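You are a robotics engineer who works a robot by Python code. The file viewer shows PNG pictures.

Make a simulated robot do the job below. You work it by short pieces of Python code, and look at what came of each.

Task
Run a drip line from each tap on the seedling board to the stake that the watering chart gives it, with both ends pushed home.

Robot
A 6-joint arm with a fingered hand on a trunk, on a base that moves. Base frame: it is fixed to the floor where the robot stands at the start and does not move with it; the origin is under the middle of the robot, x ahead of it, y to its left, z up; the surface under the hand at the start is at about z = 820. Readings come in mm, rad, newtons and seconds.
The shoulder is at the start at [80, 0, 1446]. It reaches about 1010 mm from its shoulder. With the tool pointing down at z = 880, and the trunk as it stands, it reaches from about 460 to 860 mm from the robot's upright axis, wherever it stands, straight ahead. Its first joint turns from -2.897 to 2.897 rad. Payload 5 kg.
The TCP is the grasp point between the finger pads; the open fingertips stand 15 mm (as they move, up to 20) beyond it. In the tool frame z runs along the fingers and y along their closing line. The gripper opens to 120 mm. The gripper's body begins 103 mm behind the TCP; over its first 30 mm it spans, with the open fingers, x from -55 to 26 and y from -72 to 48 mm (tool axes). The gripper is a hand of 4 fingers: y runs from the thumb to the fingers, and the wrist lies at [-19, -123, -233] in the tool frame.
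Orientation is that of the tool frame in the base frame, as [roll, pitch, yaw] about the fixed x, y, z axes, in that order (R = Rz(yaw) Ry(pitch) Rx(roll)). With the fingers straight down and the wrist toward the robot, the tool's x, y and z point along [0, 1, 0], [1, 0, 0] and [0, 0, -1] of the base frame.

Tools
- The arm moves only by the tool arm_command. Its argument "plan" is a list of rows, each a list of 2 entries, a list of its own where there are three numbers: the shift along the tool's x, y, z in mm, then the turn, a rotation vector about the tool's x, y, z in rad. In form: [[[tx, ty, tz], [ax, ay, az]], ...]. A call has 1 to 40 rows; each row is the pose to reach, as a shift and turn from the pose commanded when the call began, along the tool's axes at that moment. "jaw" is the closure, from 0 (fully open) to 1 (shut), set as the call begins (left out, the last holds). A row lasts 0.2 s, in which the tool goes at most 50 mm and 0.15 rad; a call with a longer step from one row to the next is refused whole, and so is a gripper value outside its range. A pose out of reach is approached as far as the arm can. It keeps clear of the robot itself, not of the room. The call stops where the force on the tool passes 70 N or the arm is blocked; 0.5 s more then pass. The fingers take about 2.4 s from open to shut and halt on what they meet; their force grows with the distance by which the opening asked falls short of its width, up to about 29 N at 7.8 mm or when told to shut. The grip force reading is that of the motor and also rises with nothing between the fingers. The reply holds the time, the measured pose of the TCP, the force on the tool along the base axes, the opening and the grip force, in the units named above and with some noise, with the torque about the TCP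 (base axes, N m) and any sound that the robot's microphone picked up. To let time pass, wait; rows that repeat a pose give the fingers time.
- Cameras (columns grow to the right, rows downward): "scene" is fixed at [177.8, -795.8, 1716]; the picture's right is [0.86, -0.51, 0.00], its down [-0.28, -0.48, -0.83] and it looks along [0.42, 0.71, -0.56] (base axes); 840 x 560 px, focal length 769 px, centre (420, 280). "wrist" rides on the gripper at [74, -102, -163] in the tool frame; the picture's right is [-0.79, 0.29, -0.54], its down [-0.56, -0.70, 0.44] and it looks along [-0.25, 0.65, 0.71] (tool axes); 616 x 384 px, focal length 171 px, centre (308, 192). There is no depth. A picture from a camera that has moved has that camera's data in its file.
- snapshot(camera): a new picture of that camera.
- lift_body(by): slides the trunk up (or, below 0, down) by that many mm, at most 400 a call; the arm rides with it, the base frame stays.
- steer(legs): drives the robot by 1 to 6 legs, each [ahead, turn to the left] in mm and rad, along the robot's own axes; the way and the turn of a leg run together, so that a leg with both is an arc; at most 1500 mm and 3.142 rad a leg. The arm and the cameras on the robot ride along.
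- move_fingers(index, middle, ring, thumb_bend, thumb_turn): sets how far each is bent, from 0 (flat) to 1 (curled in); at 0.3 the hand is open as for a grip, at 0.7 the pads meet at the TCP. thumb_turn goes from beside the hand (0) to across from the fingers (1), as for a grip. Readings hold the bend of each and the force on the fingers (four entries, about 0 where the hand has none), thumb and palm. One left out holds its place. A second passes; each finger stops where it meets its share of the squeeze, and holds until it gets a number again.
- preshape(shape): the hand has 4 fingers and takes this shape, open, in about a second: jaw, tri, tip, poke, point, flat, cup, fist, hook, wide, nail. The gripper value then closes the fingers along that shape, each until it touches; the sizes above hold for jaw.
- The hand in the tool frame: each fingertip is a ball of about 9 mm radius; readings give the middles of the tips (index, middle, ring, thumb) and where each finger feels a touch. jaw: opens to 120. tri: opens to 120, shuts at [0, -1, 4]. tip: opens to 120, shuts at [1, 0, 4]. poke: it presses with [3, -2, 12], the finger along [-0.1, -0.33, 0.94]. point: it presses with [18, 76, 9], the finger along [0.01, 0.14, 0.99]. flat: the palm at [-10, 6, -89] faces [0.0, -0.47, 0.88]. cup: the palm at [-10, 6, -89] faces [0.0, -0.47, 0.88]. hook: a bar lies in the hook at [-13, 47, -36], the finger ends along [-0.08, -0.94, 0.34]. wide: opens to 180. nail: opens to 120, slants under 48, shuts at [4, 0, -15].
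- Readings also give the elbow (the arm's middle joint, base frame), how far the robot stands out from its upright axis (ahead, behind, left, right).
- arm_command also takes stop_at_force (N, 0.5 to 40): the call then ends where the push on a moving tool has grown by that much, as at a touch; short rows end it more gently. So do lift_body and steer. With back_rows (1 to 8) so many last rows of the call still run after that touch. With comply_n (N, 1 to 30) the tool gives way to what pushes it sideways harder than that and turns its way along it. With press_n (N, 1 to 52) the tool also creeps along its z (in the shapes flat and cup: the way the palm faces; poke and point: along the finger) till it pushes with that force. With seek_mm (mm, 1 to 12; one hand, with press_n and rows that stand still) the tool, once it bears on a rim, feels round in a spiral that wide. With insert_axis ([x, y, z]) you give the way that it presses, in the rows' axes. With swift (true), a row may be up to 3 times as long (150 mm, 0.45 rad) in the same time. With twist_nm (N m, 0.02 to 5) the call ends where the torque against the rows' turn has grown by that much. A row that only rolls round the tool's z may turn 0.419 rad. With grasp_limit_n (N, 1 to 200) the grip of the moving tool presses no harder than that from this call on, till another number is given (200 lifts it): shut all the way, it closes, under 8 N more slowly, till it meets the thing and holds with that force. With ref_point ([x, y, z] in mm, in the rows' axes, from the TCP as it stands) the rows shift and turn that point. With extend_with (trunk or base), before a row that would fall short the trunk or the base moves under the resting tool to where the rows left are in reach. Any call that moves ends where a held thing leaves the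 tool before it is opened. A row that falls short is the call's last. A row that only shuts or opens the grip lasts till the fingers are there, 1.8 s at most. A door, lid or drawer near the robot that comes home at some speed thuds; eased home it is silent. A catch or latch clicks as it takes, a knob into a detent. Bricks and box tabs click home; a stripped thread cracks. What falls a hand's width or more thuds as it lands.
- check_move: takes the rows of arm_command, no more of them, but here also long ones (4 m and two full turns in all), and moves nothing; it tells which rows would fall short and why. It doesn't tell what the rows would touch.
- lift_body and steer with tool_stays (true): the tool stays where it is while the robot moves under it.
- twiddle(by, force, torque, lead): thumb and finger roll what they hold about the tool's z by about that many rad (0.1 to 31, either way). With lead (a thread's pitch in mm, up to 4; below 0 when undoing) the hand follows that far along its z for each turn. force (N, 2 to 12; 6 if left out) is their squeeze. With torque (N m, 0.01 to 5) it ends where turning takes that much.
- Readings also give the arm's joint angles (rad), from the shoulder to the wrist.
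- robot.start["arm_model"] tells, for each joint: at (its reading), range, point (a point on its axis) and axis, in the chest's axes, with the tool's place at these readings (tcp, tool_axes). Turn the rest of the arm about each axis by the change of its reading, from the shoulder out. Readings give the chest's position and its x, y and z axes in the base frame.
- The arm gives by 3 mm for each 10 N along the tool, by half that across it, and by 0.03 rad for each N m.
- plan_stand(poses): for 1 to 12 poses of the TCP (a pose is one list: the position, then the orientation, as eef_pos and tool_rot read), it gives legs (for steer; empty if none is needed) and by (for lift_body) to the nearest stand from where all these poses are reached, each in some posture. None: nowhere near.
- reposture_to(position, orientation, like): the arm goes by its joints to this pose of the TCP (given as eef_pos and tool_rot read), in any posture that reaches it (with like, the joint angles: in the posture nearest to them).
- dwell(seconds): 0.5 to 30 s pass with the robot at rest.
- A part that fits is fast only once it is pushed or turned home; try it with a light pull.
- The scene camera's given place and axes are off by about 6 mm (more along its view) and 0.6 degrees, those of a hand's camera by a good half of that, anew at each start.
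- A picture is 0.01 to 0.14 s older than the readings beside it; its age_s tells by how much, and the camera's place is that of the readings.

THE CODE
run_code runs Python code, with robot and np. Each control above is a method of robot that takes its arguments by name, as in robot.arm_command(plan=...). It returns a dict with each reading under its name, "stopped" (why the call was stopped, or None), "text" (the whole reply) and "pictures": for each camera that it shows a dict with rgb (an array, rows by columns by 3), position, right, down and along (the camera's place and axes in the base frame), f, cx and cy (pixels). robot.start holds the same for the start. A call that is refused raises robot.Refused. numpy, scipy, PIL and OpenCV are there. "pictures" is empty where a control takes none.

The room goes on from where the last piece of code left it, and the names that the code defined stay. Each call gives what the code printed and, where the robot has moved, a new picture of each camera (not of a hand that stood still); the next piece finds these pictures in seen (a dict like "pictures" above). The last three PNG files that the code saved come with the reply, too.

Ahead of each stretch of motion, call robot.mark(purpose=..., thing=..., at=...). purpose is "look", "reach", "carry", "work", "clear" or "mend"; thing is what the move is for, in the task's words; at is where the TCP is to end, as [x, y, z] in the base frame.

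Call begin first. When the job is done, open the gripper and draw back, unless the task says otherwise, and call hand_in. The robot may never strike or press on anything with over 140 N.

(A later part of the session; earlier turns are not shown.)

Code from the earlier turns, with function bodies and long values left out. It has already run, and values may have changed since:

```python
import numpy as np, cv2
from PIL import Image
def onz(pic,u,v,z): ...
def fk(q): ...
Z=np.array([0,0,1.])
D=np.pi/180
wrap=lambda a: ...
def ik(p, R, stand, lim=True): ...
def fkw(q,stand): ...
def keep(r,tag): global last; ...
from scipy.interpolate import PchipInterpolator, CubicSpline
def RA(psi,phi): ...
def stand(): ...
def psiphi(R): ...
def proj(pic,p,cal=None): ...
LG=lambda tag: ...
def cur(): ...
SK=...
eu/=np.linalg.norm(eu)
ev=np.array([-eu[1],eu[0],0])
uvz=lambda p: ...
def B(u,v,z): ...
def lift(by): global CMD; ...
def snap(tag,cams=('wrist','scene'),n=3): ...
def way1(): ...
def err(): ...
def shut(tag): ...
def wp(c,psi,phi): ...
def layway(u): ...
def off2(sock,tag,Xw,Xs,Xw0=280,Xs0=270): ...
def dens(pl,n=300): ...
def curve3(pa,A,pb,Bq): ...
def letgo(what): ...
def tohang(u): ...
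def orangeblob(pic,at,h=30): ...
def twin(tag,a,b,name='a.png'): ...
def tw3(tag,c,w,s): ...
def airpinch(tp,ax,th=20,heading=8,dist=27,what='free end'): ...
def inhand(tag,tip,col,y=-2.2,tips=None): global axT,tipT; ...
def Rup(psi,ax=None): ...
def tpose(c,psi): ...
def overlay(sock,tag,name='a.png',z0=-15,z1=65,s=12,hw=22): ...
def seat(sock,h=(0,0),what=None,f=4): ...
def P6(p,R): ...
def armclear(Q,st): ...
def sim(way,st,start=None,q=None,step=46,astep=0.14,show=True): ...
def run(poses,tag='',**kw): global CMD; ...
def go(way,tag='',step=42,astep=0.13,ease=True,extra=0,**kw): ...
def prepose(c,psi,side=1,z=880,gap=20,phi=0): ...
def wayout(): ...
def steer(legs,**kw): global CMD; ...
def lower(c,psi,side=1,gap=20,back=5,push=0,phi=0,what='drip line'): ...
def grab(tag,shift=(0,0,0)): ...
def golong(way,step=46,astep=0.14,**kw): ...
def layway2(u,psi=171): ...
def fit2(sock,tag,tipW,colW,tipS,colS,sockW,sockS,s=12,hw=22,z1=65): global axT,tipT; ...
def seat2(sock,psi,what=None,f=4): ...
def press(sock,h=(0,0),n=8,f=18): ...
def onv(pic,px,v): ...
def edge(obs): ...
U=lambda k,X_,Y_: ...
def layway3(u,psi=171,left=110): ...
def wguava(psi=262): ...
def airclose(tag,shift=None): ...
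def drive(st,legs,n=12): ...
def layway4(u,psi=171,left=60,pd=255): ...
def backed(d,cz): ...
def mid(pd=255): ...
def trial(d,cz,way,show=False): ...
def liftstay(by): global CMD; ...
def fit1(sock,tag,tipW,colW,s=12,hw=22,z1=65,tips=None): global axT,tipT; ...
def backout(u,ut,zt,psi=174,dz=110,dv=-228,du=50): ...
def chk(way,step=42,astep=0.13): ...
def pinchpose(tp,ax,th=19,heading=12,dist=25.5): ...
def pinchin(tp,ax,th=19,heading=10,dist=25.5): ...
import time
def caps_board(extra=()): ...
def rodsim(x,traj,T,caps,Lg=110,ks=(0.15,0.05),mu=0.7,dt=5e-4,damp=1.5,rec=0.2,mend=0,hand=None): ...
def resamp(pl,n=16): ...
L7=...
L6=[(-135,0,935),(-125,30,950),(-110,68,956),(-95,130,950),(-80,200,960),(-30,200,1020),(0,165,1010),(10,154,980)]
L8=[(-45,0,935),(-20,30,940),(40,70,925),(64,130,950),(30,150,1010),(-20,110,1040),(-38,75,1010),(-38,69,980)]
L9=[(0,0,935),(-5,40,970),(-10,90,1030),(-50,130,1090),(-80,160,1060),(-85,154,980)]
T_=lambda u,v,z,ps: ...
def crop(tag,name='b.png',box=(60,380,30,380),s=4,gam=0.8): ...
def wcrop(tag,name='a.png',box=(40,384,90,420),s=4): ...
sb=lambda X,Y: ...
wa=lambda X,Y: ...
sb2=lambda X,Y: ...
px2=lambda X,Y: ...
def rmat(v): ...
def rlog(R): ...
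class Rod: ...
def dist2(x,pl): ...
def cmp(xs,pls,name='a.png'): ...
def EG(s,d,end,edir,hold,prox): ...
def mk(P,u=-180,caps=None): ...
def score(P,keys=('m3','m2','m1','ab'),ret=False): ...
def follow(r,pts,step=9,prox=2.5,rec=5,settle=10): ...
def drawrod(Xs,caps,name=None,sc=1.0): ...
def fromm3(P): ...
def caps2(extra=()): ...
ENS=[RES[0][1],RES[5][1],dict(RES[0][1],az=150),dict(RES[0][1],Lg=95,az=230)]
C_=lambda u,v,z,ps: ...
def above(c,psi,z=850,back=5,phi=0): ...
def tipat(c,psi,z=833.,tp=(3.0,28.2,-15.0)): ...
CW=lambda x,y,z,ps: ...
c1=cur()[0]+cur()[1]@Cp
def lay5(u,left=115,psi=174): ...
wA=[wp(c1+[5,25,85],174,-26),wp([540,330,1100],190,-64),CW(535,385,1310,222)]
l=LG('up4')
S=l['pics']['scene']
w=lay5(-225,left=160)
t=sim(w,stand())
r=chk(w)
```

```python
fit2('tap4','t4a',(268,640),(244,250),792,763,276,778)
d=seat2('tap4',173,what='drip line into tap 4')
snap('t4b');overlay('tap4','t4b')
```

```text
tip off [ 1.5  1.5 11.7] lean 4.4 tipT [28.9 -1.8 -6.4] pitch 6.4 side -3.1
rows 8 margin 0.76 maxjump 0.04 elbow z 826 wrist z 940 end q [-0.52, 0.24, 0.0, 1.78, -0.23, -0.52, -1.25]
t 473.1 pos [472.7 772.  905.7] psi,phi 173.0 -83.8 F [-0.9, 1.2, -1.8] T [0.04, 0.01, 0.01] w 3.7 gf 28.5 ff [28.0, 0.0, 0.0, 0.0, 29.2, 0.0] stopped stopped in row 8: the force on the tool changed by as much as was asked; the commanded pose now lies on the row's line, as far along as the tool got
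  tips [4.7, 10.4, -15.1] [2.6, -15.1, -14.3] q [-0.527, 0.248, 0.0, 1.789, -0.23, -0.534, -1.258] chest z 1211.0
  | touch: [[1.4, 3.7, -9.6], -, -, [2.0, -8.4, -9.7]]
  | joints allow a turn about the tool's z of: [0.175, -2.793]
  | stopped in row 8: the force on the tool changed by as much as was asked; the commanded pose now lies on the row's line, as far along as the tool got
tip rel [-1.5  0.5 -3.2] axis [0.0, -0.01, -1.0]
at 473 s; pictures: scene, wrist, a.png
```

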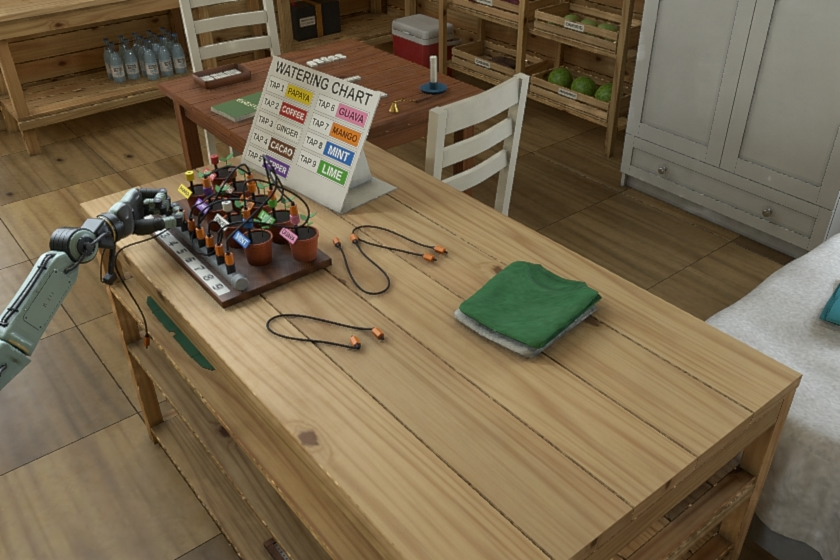

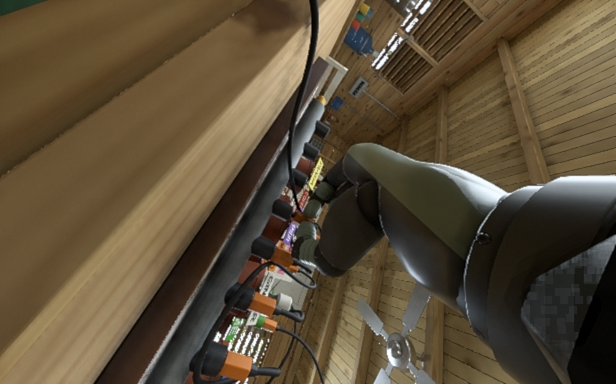

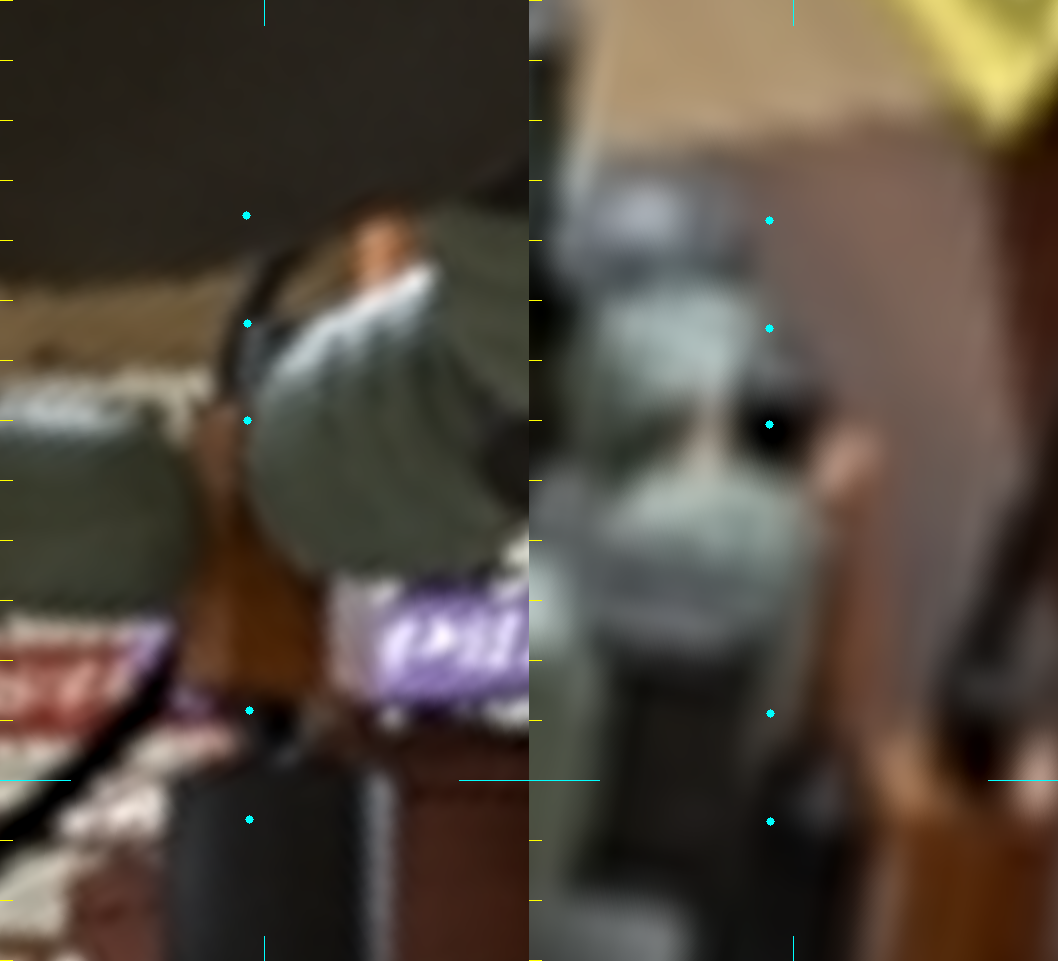

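```python
ok=press('tap4')
snap('t4c');overlay('tap4','t4c');crop('t4c',box=(120,400,30,330),s=4)
S=LG('t4c')['pics']['scene']
for v in (-125,-135,-145,-160): print(uvz(onv(S,(147.5,341),v)))
```

```text
rows 8 margin 0.78 maxjump 0.01 elbow z 826 wrist z 944 end q [-0.53, 0.25, 0.0, 1.79, -0.24, -0.53, -1.25]
t 475.2 pos [472.1 771.9 898.4] psi,phi 173.2 -84.5 F [-0.2, 5.2, 16.9] T [0.08, 0.24, -0.07] w 1.4 gf 29.2 ff [33.2, 0.0, 0.0, 0.0, 27.7, 0.1] stopped None
  tips [4.7, 10.4, -15.1] [1.0, -14.5, -15.7] q [-0.527, 0.237, 0.0, 1.763, -0.251, -0.483, -1.237] chest z 1213.5
  | mean force: [-0.49, 3.53, 10.38]
  | touch: [[2.0, 5.8, -8.1], -, -, [-0.1, -8.1, -8.4]]
  | joints allow a turn about the tool's z of: [0.175, -2.793]
  | heard: snap
tip rel [ -1.8   0.8 -10.6] SNAP
[-295.  -125.   561.2]
[-253.8 -135.   591.3]
[-212.7 -145.   621.4]
[-151.  -160.   666.6]
at 475 s; pictures: scene, wrist, a.png, b.png
```

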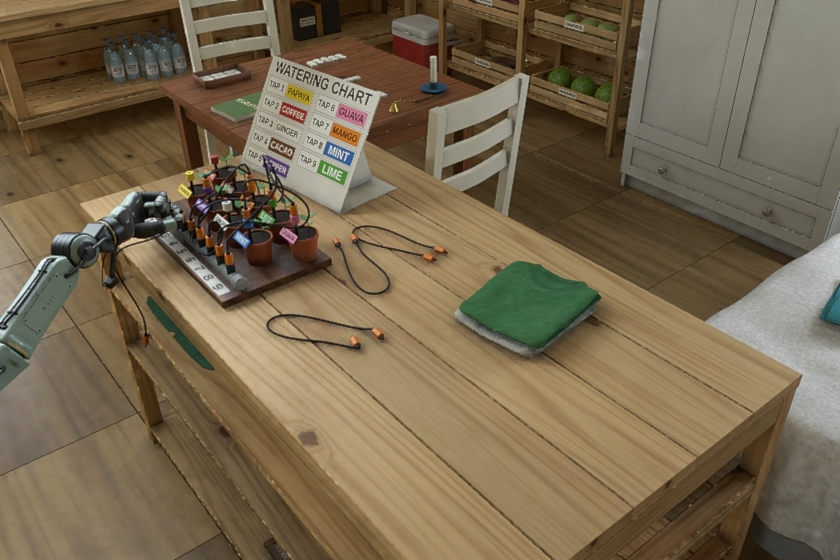

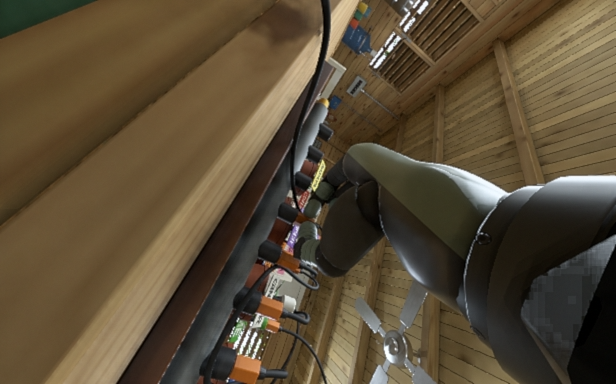

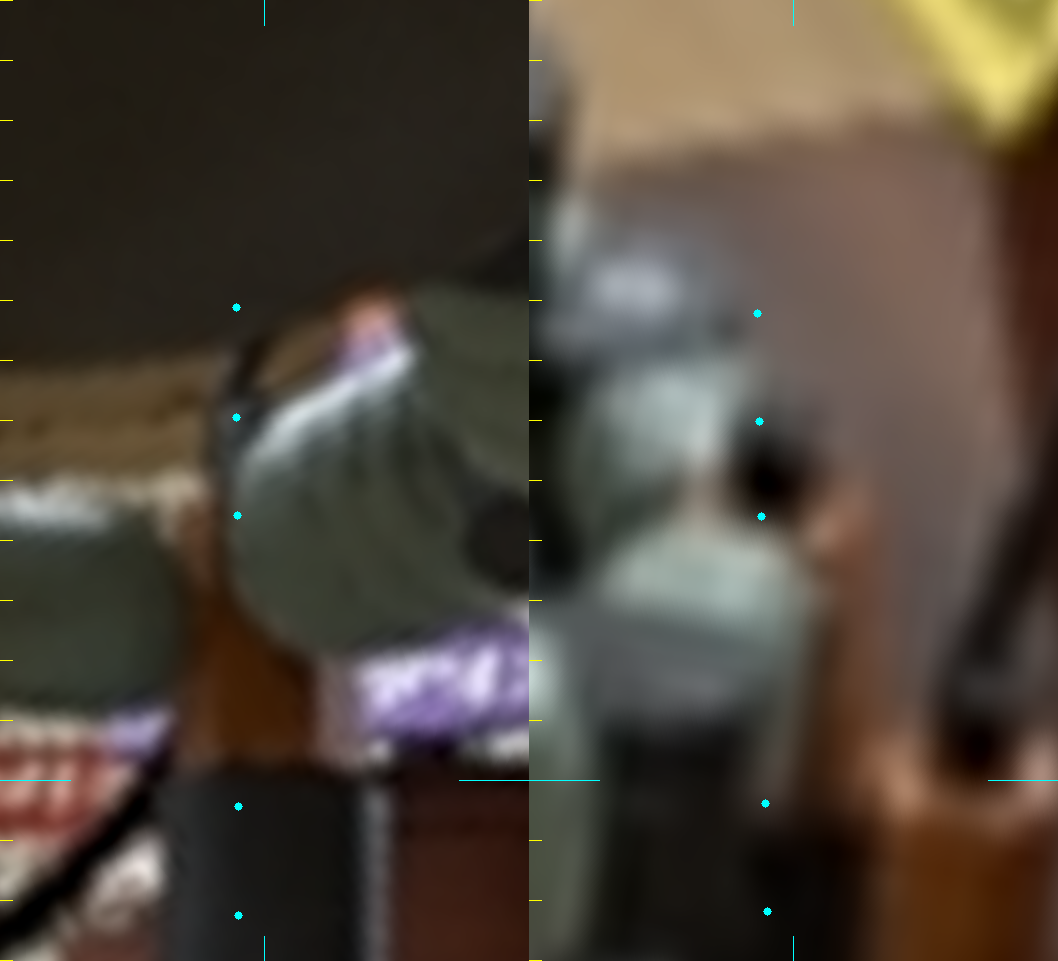

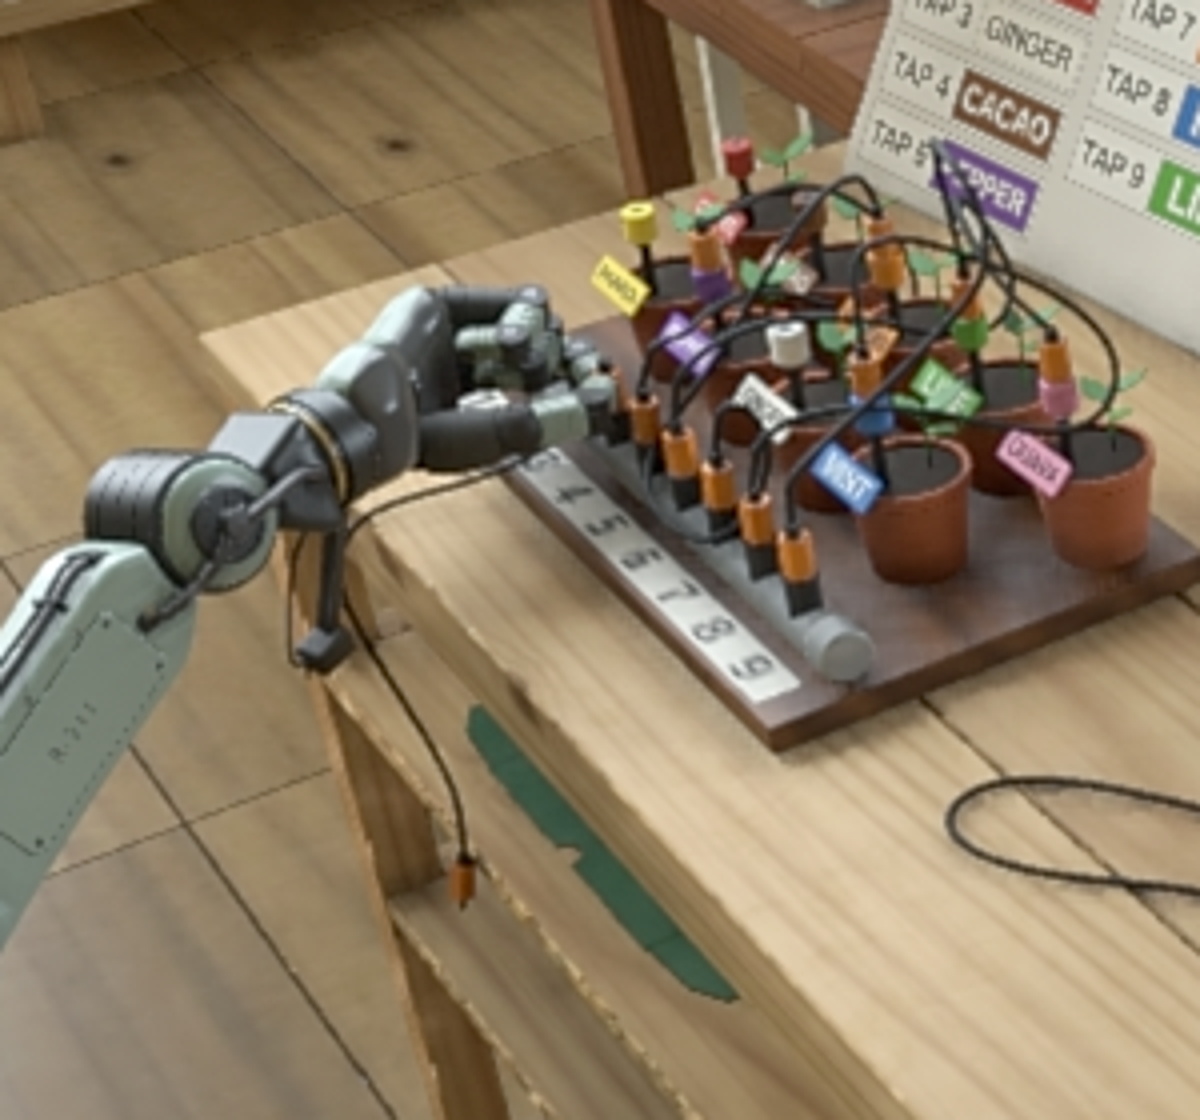

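```python
def backout(u,ut,zt,psi=173,dz=95,dv=-222,du=25):
    p0,Rc=cur()
    return [(p0-30*Rc[:,2]+4*Z,Rc),(B(u+8,-120,912),RA(psi+2,-84)),(B(u+5,-205,860),RA(psi+9,-76)),(B(ut+du,dv,zt+dz),RA(188,-70))]
way=backout(-225,-240,600);t=sim(way,stand());r=chk(way)
p,R=pinchpose(B(-240,-137,580),np.array([0,0,-1.]),15,8)
way2=way+[(p-32*R[:,2],R),(p,R)];t=sim(way2,stand());r=chk(way2)
```

```text
rows 10 margin 0.32 maxjump 0.13 elbow z 805 wrist z 793 end q [-0.64, -0.28, 0.0, 1.91, 0.15, -0.34, -1.51]
   clearance 131 [-169. -270.  938.]
every row is in reach
fingertips at the last pose, as now bent (base frame): [[228.0, 736.0, 688.0], [184.0, 717.0, 723.0], [184.0, 715.0, 747.0], [231.0, 712.0, 693.0]]
rows 13 margin -0.32 maxjump 1.18 elbow z 805 wrist z 685 end q [-0.55, -0.01, 0.0, 1.33, 1.88, -0.13, -3.32]
   clearance 131 [-169. -271.  938.]
every row is in reach
fingertips at the last pose, as now bent (base frame): [[321.0, 775.0, 596.0], [274.0, 756.0, 627.0], [273.0, 754.0, 650.0], [324.0, 752.0, 600.0]]
at 475 s; pictures: scene, wrist
```

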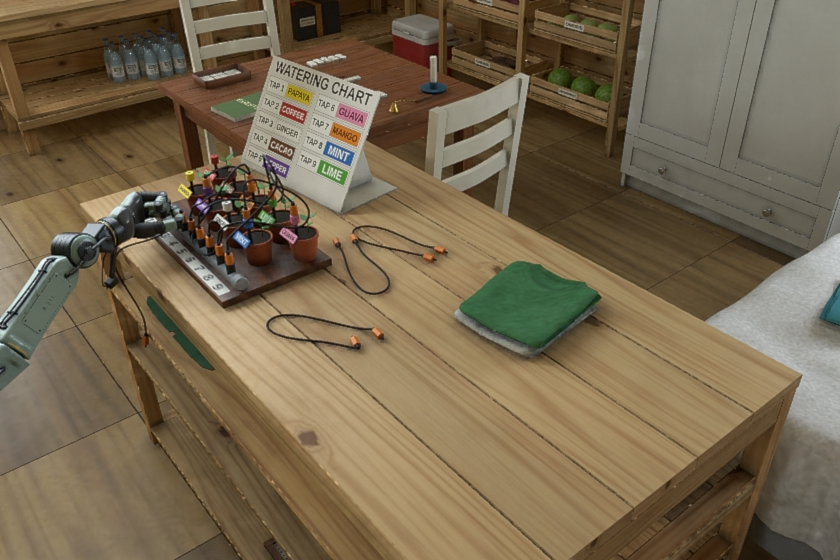

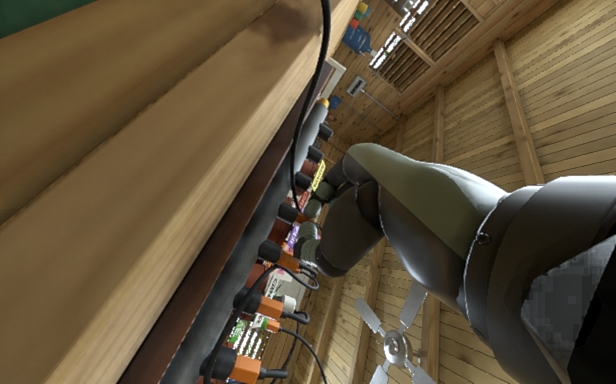

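```python
letgo('drip line in tap 4')
p0,Rc=cur();u=-225
way=[(p0-30*Rc[:,2]+4*Z,Rc),(B(u+8,-120,910),RA(175,-84)),(B(u+5,-205,870),RA(183,-75)),(B(-215,-225,825),RA(188,-70))]
r=chk(way);assert 'every row' in r['text']
robot.mark(purpose='reach',thing='free end of the line from tap 4',at=[float(v) for v in B(-240,-125,600)])
go(way,step=38,jaw=0.7)
lift(-150)
snap('hg4');crop('hg4',box=(160,440,30,330),s=4);wcrop('hg4',box=(90,330,170,400),s=5)
```

```text
t 476.0 pos [472.2 771.9 898.6] psi,phi 173.1 -83.8 F [0.2, 4.2, 2.4] T [0.06, 0.09, -0.02] w 1.2 gf 28.5 ff [33.3, 0.1, 0.0, 0.0, 28.6, 0.0] stopped None
  tips [4.7, 10.4, -15.1] [0.4, -14.2, -15.1] q [-0.529, 0.241, 0.0, 1.775, -0.243, -0.511, -1.244] chest z 1211.4
  | mean force: [-0.12, 4.77, 8.68]
  | touch: [[2.5, 4.4, -8.4], -, -, [-1.8, -8.2, -7.6]]
  | joints allow a turn about the tool's z of: [0.175, -2.793]
t 477.8 pos [472.3 771.4 898.8] psi,phi 173.1 -83.8 F [0.3, 0.1, 0.4] T [0.01, 0.01, 0.02] w 28.8 gf 0.1 ff [0.0, 0.1, 0.0, 0.0, 0.0, 0.0] stopped None
  tips [3.1, 24.4, -14.9] [2.7, -23.3, -16.1] q [-0.529, 0.241, 0.0, 1.775, -0.243, -0.511, -1.244] chest z 1211.6
  | mean force: [0.13, 0.19, 0.41]
  | joints allow a turn about the tool's z of: [0.175, -2.793]
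every row is in reach
fingertips at the last pose, as now bent (base frame): [[226.0, 752.0, 826.0], [197.0, 720.0, 853.0], [196.0, 715.0, 877.0], [231.0, 705.0, 826.0]]
rows 9 margin 0.27 maxjump 0.16 elbow z 803 wrist z 923 end q [-0.65, -0.25, 0.0, 2.28, 0.06, -0.74, -1.41]
t 480.1 pos [243.7 730.2 823.6] psi,phi 188.3 -70.1 F [0.7, 0.5, -0.2] T [-0.01, 0.01, 0.04] w 35.2 gf 0.0 ff [0.0, 0.0, 0.0, 0.0, 0.1, 0.0] stopped None
  tips [4.1, 27.0, -15.0] [3.0, -28.9, -16.0] q [-0.648, -0.25, 0.0, 2.272, 0.07, -0.728, -1.422] chest z 1211.6
  | joints allow a turn about the tool's z of: [0.175, -2.094]
  err [ 0.3 -0.7 -1.4] [-0.2 -0.1 -0.1]
t 482.4 pos [244.6 729.7 672.6] psi,phi 188.1 -70.1 F [0.2, 0.2, -0.5] T [0.03, 0.03, -0.03] w 35.2 gf 0.0 ff [0.1, 0.0, 0.0, 0.0, 0.0, 0.0] stopped None
  tips [4.1, 27.0, -15.0] [3.0, -28.9, -16.0] q [-0.648, -0.25, 0.0, 2.271, 0.07, -0.728, -1.421] chest z 1063.4
at 482 s; pictures: scene, wrist, b.png, a.png
```

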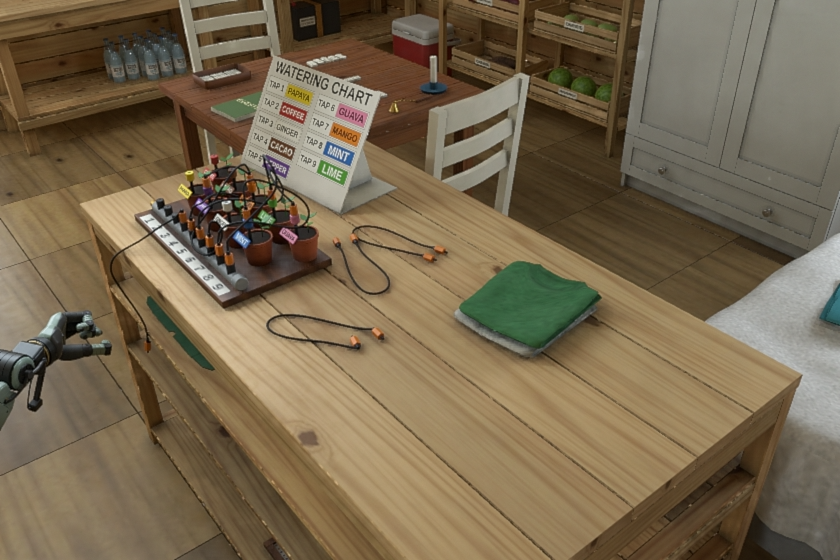

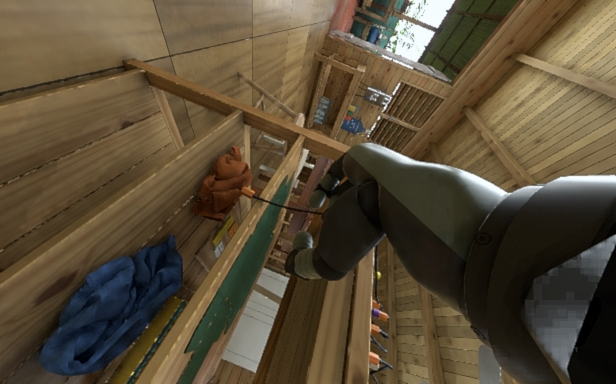

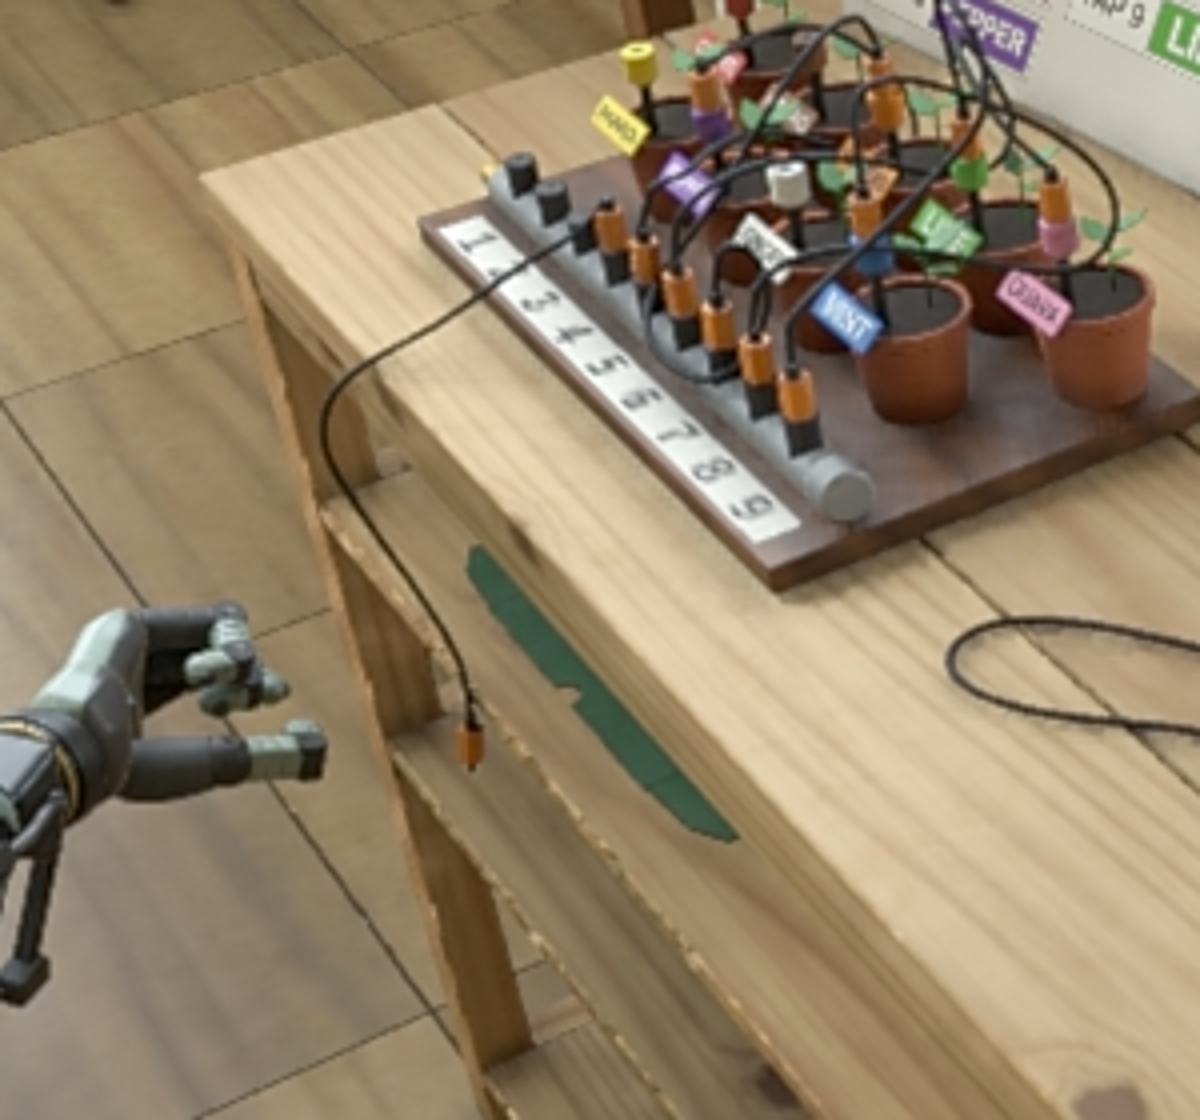

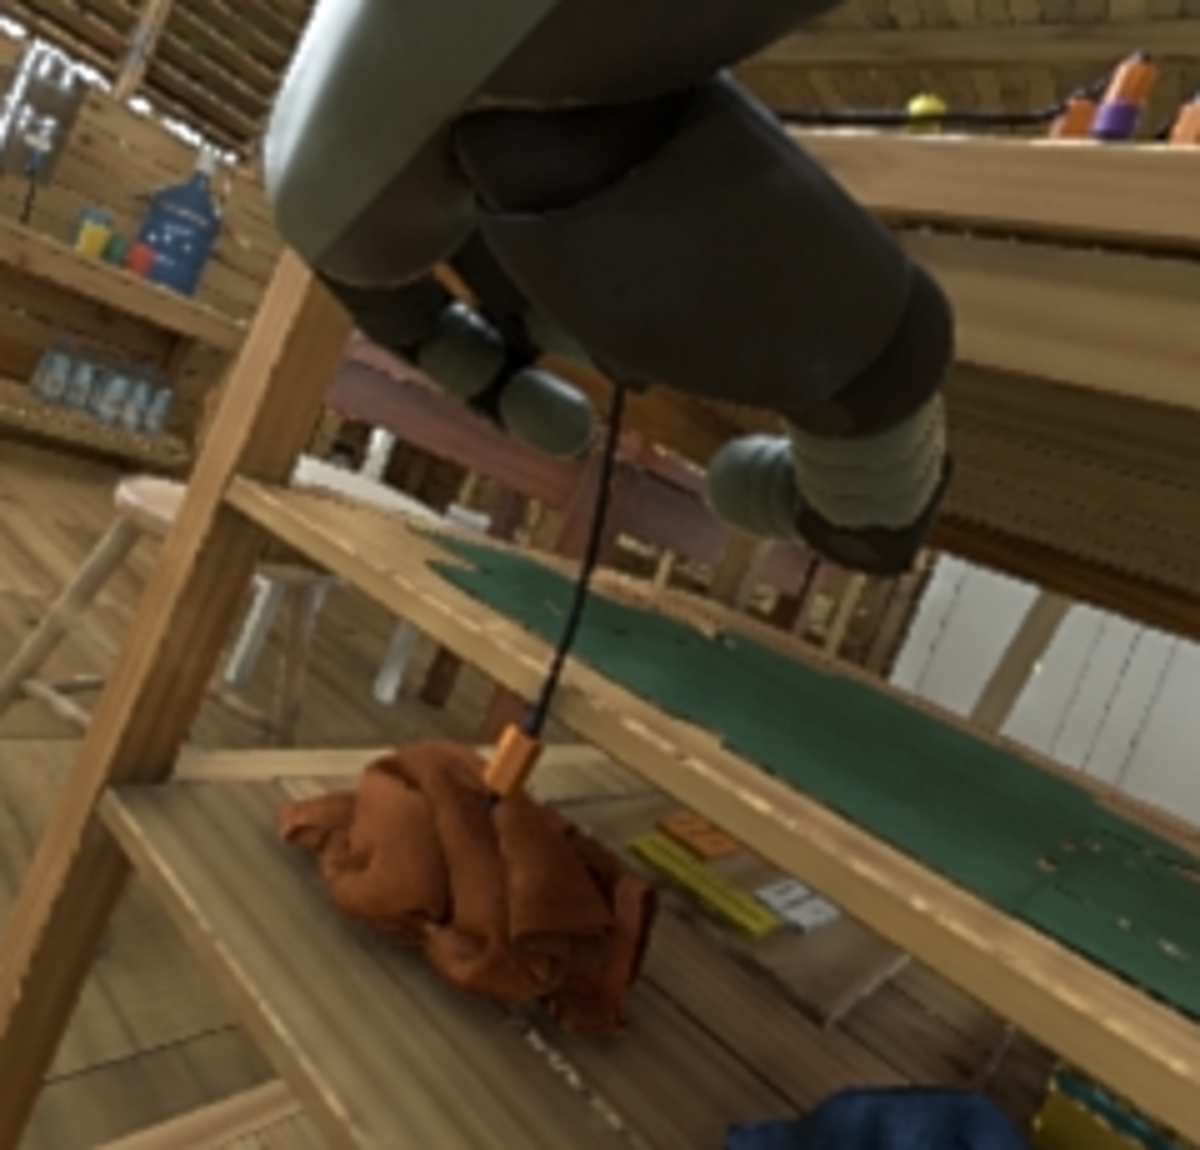

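```python
c=twin('hg4',(247.5,192),(147.3,346))
l=LG('hg4');Wp=l['pics']['wrist'];S=l['pics']['scene'];wa=lambda X,Y:(400-Y/5-0.5,90+X/5-0.5);sb=lambda X,Y:(30+X/4-0.5,160+Y/4-0.5)
print('shelf top edge');curve3(Wp,[wa(*p) for p in [(400,587),(700,772),(1000,965)]],S,[sb(*p) for p in [(325,505),(440,655),(600,845),(780,1060)]])
for v in (-115,-119,-123,-127): print(v,[uvz(onv(Wp,wa(*p),v)).round().tolist() for p in [(700,772),(700,815)]])
curve3(Wp,[wa(*p) for p in [(535,725),(562,650),(592,560),(610,470),(618,390)]],S,[sb(*p) for p in [(470,725),(466,680),(430,610),(380,540),(335,470),(325,420),(350,375),(450,315),(575,235)]])
```

```text
centre [-285.7 -130.9  555. ] [array([-0.3,  0.1]), array([-0.1, -0.1])]
shelf top edge
[[-387.0, -121.0, 587.0]]
[[-221.0, -121.0, 588.0]]
[[-126.0, -119.0, 586.0]]
-115 [[-224.0, -115.0, 586.0], [-218.0, -115.0, 573.0]]
-119 [[-222.0, -119.0, 587.0], [-216.0, -119.0, 574.0]]
-123 [[-220.0, -123.0, 588.0], [-215.0, -123.0, 576.0]]
-127 [[-219.0, -127.0, 589.0], [-213.0, -127.0, 577.0]]
[[-284.0, -129.0, 571.0]]
[[-289.0, -123.0, 600.0]]
[[-289.0, -128.0, 637.0]]
[[-291.0, -137.0, 671.0]]
[[-296.0, -145.0, 700.0]]
at 482 s; pictures: a.png
```

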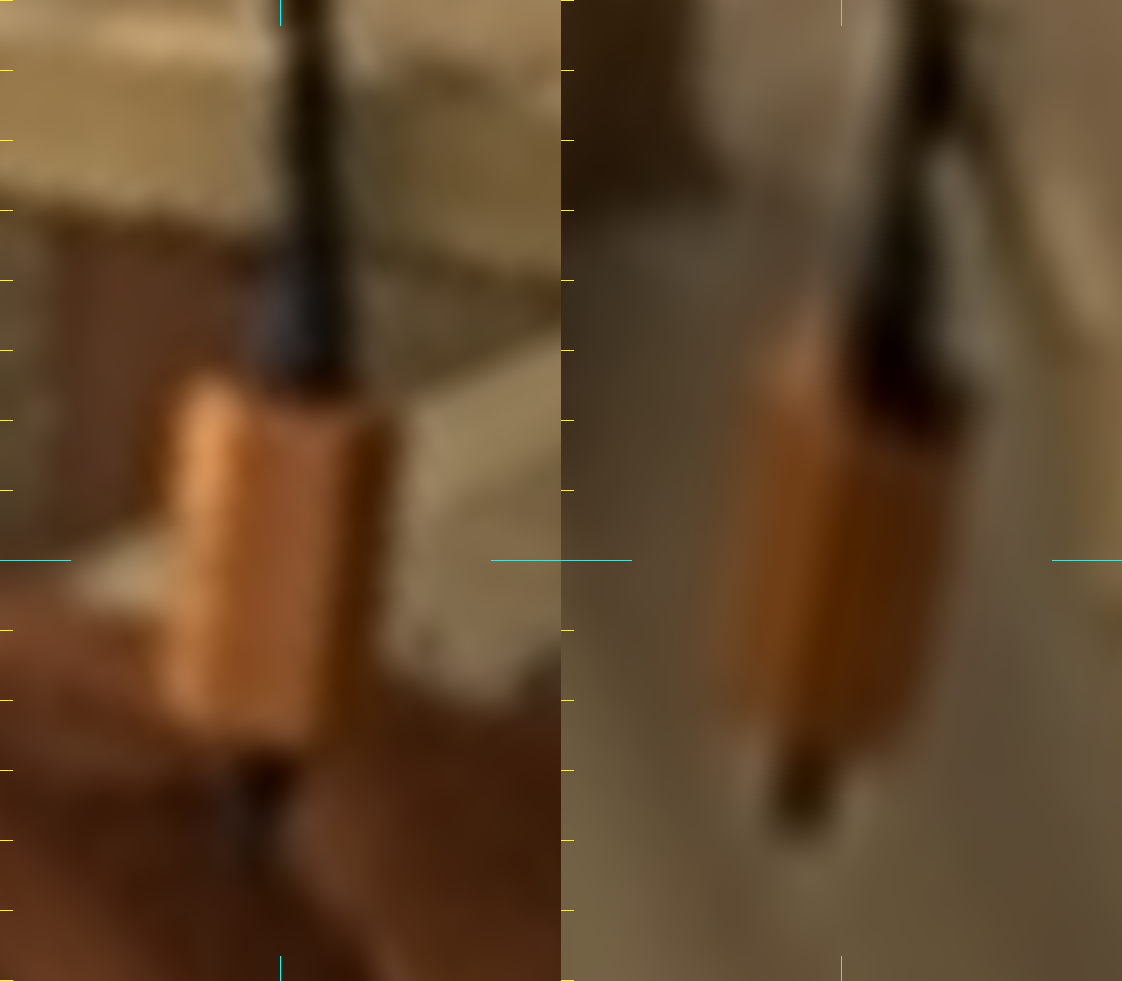

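```python
tp=tw3('hg4',c,(258,850),(797,830));cl=tw3('hg4',c,(292,392),(868,385));ax=(tp-cl)/np.linalg.norm(tp-cl);print(ax)
L5=[(-180,0,935),(-185,40,950),(-195,100,940),(-215,160,915),(-240,175,925),(-250,140,965),(-238,100,982),(-228,69,978)]
FILLED={4,5,6,7,8,9};STK={'mint','mango','lime','guava','pepper'};CURTAP=4
capsB=caps2([L7,L6,L8,L9,L5])
HANDC=[((4,10,-15),(4,45,-18),9),((4,45,-18),(4,70,-60),10),((-14,45,-35),(-14,70,-70),10),((-36,45,-40),(-36,70,-75),10),((-14,-5,-56),(-14,45,-35),10),((-36,-8,-65),(-36,45,-40),10),((3,-15,-16),(3,-45,-18),9),((3,-45,-18),(-3,-50,-100),13),((-15,45,-100),(-15,-60,-160),38),((-19,-60,-160),(-19,-123,-233),42)]
Muv=np.array([eu,ev,Z])
def handcaps(col,ps,pitch=10):
    R=Muv@RA(ps,-90+pitch);a=np.array([np.cos(pitch*D),0,np.sin(pitch*D)]);ct=np.array([4,-2,-11])-15*a;p=np.array(col)-R@ct
    return np.array([p+R@h[0] for h in HANDC]),np.array([p+R@h[1] for h in HANDC]),np.array([h[2] for h in HANDC],float)
def withhand(caps,col,ps):
    h=handcaps(col,ps);return tuple(np.concatenate([a,b]) for a,b in zip(caps,h))
def followS(r,pts,tap,caps,az0,step=12,prox=2.5,rec=5,settle=10):
    """stiff end in the hand; pts: (u,v,z of the collar, psi); az0: the U's side, in deg from the hand's heading"""
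    pts=np.array(pts,float);s=np.r_[0,np.cumsum(np.linalg.norm(np.diff(pts*[1,1,1,1.5],axis=0),axis=1))];f=PchipInterpolator(s,pts);Xs=[]
    for i,p in enumerate(list(f(np.linspace(0,s[-1],int(s[-1]/step)+2)))+[pts[-1]]*settle):
        d=p[:3]-r.x0;r.x0=p[:3].copy();r.R0=rmat([0,0,(p[3]-188+90+az0)*D]);r.caps=withhand(caps,p[:3],p[3]);x=r.solve(tap,rounds=2,prox=prox,it=25)
        if i%rec==0: Xs.append(x)
    Xs.append(x);return Xs
def mkS(P,pl,ps,az0,caps):
    r=mk(P,caps=caps);r.x0=np.array(pl[0],float);r.R0=rmat([0,0,(ps-188+90+az0)*D]);r.fn=0.001;r.init(pl);r.solve(pl[-1],prox=10,rounds=2);return r
hang4=[(-285,-129,574),(-289,-123,600),(-289,-128,637),(-291,-137,671),(-296,-145,700),(-305,-165,760),(-310,-160,800),(-305,-130,828),(-280,-70,848),(-245,-20,890),(-226,-2,915)]
print(resamp(hang4)[1])
cands={'a':[(-285,-129,574,188),(-290,-175,640,188),(-300,-190,900,182),(-335,-70,1040,160),(-320,80,1050,140),(-280,148,1020,135),(-275,154,990,135)],
'b':[(-285,-129,574,188),(-290,-175,640,188),(-300,-200,900,182),(-330,-110,1130,160),(-320,90,1180,140),(-290,200,1100,135),(-277,165,1020,135),(-275,154,990,135)]}
rowsI=[];t0=time.time()
for k,pts in cands.items():
    ims=[]
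    for P,az0 in ((ENS[0],0),(ENS[1],40),(ENS[3],-40)):
        r=mkS(P,hang4,188,az0,capsB);Xs=followS(r,pts,(-225,0,913),capsB,az0,rec=7);im=drawrod(Xs,capsB,sc=0.8);im=np.vstack([im[30:400,40:440],im[30:330,536:936]]);ims.append(im)
    rowsI.append(np.hstack(ims));print(k,time.time()-t0)
Image.fromarray(np.vstack(rowsI)).save('a.png')
```

```text
[-285.7 -134.   535.6] [array([ 0.2, -0. ]), array([0.1, 0.2])]
[-286.1 -128.8  566.5] [array([0.1, 0. ]), array([0. , 0.1])]
[-0.2 -0.  -1. ]
456.64023151233295
a 19.898685693740845
b 41.644775390625
at 482 s; pictures: a.png
```

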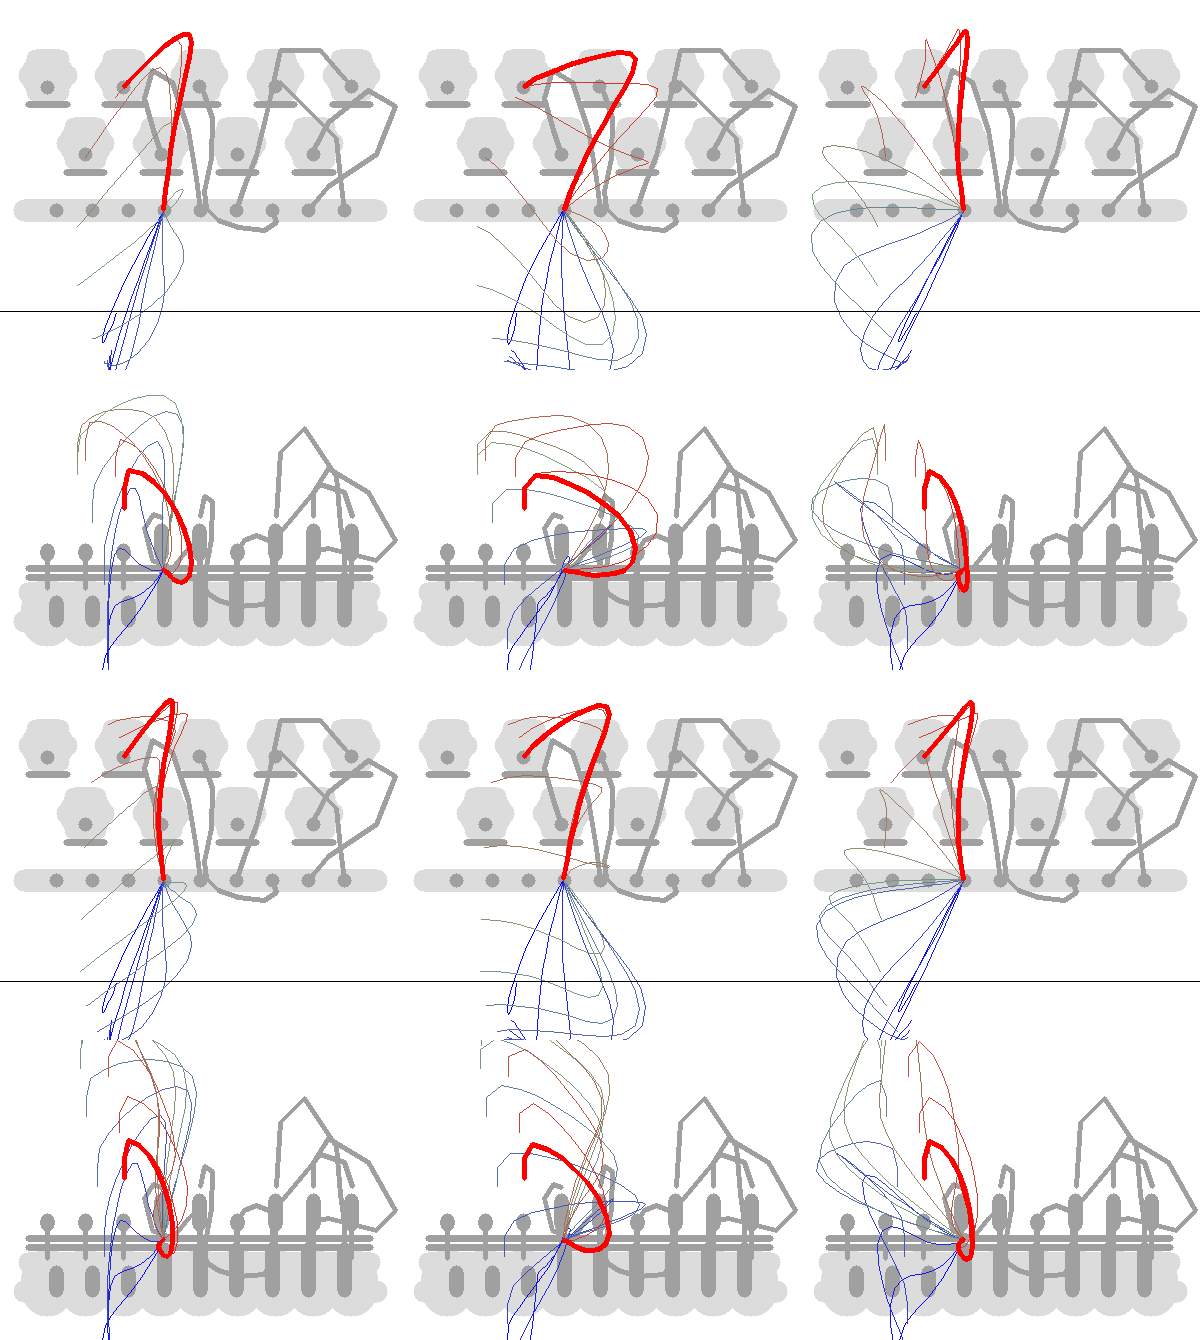

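```python
p,R=pinchpose(tp,ax,10,8);print(psiphi(R),uvz(p))
way=[(p-R[:,2]*50+12*Z,R),(p-R[:,2]*30,R)]
t=sim(way+[(p,R)],stand());r=chk(way+[(p,R)]);assert 'every row' in r['text'] and t['jump']<0.5
go(way,step=34)
snap('hg4b');c=twin('hg4b',tuple(proj(LG('hg4b')['pics']['wrist'],c)),(147.3,346))
```

```text
(np.float64(188.12392771937562), np.float64(-70.29196200475593)) [-287.5 -115.1  559.5]
Traceback (most recent call last):
  File "code237", line 3, in <module>
    t=sim(way+[(p,R)],stand());r=chk(way+[(p,R)]);assert 'every row' in r['text'] and t['jump']<0.5
  File "code102", line 13, in sim
    p0,R0_=start or cur();ps=path(way,step,astep,p0,R0_);t=track(ps,st,q,show)
                                                           ~~~~~^^^^^^^^^^^^^^
  File "code7", line 35, in track
    S=ik(p,R,st,lim=False)
  File "code5", line 24, in ik
    q=np.array([q1,q2,0,q4,wrap(-al),s*b*np.sign(az0[5][1]),wrap(-ga)])
                                                 ~~~^^^
TypeError: 'int' object is not subscriptable
at 482 s; pictures: none, as the robot has not moved
```

```python
az0=fk(np.zeros(7))[3]
ql=np.array(last['joint angles']);assert np.linalg.norm(fkw(ql,stand())[0]-cur()[0])<6 and min(np.abs(wrap(s-ql)).max() for s in ik(*cur(),stand()))<0.05
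p,R=pinchpose(tp,ax,10,8)
way=[(p-R[:,2]*50+12*Z,R),(p-R[:,2]*30,R)]
t=sim(way+[(p,R)],stand());r=chk(way+[(p,R)]);assert 'every row' in r['text'] and t['jump']<0.5
go(way,step=34)
snap('hg4b');c=twin('hg4b',tuple(proj(LG('hg4b')['pics']['wrist'],c)),(147.3,346))
```

```text
rows 6 margin 0.36 maxjump 0.13 elbow z 655 wrist z 658 end q [-0.64, 0.03, 0.0, 1.66, 0.13, -0.4, -1.5]
   clearance 146 [-165. -328.  658.]
every row is in reach
fingertips at the last pose, as now bent (base frame): [[324.0, 841.0, 559.0], [296.0, 807.0, 587.0], [295.0, 803.0, 611.0], [331.0, 787.0, 561.0]]
rows 6 margin 0.34 maxjump 0.11 elbow z 655 wrist z 668 end q [-0.68, -0.03, 0.0, 1.75, 0.02, -0.43, -1.39]
t 484.1 pos [315.4 812.5 568. ] psi,phi 188.3 -70.1 F [-0.4, 0.4, -0.4] T [0.02, 0.0, 0.04] w 35.2 gf 0.0 ff [0.0, 0.0, 0.1, 0.0, 0.0, 0.0] stopped None
  tips [4.1, 27.0, -15.0] [3.0, -28.9, -16.0] q [-0.677, -0.03, 0.0, 1.749, 0.04, -0.431, -1.41] chest z 1063.4
  | joints allow a turn about the tool's z of: [0.175, -2.793]
  err [ 1.2 -1.6 -1.6] [-0.1  0.1 -0.1]
centre [-285.5 -130.9  554.8] [array([-0.2,  0.1]), array([-0.1, -0. ])]
at 484 s; pictures: scene, wrist, a.png
```

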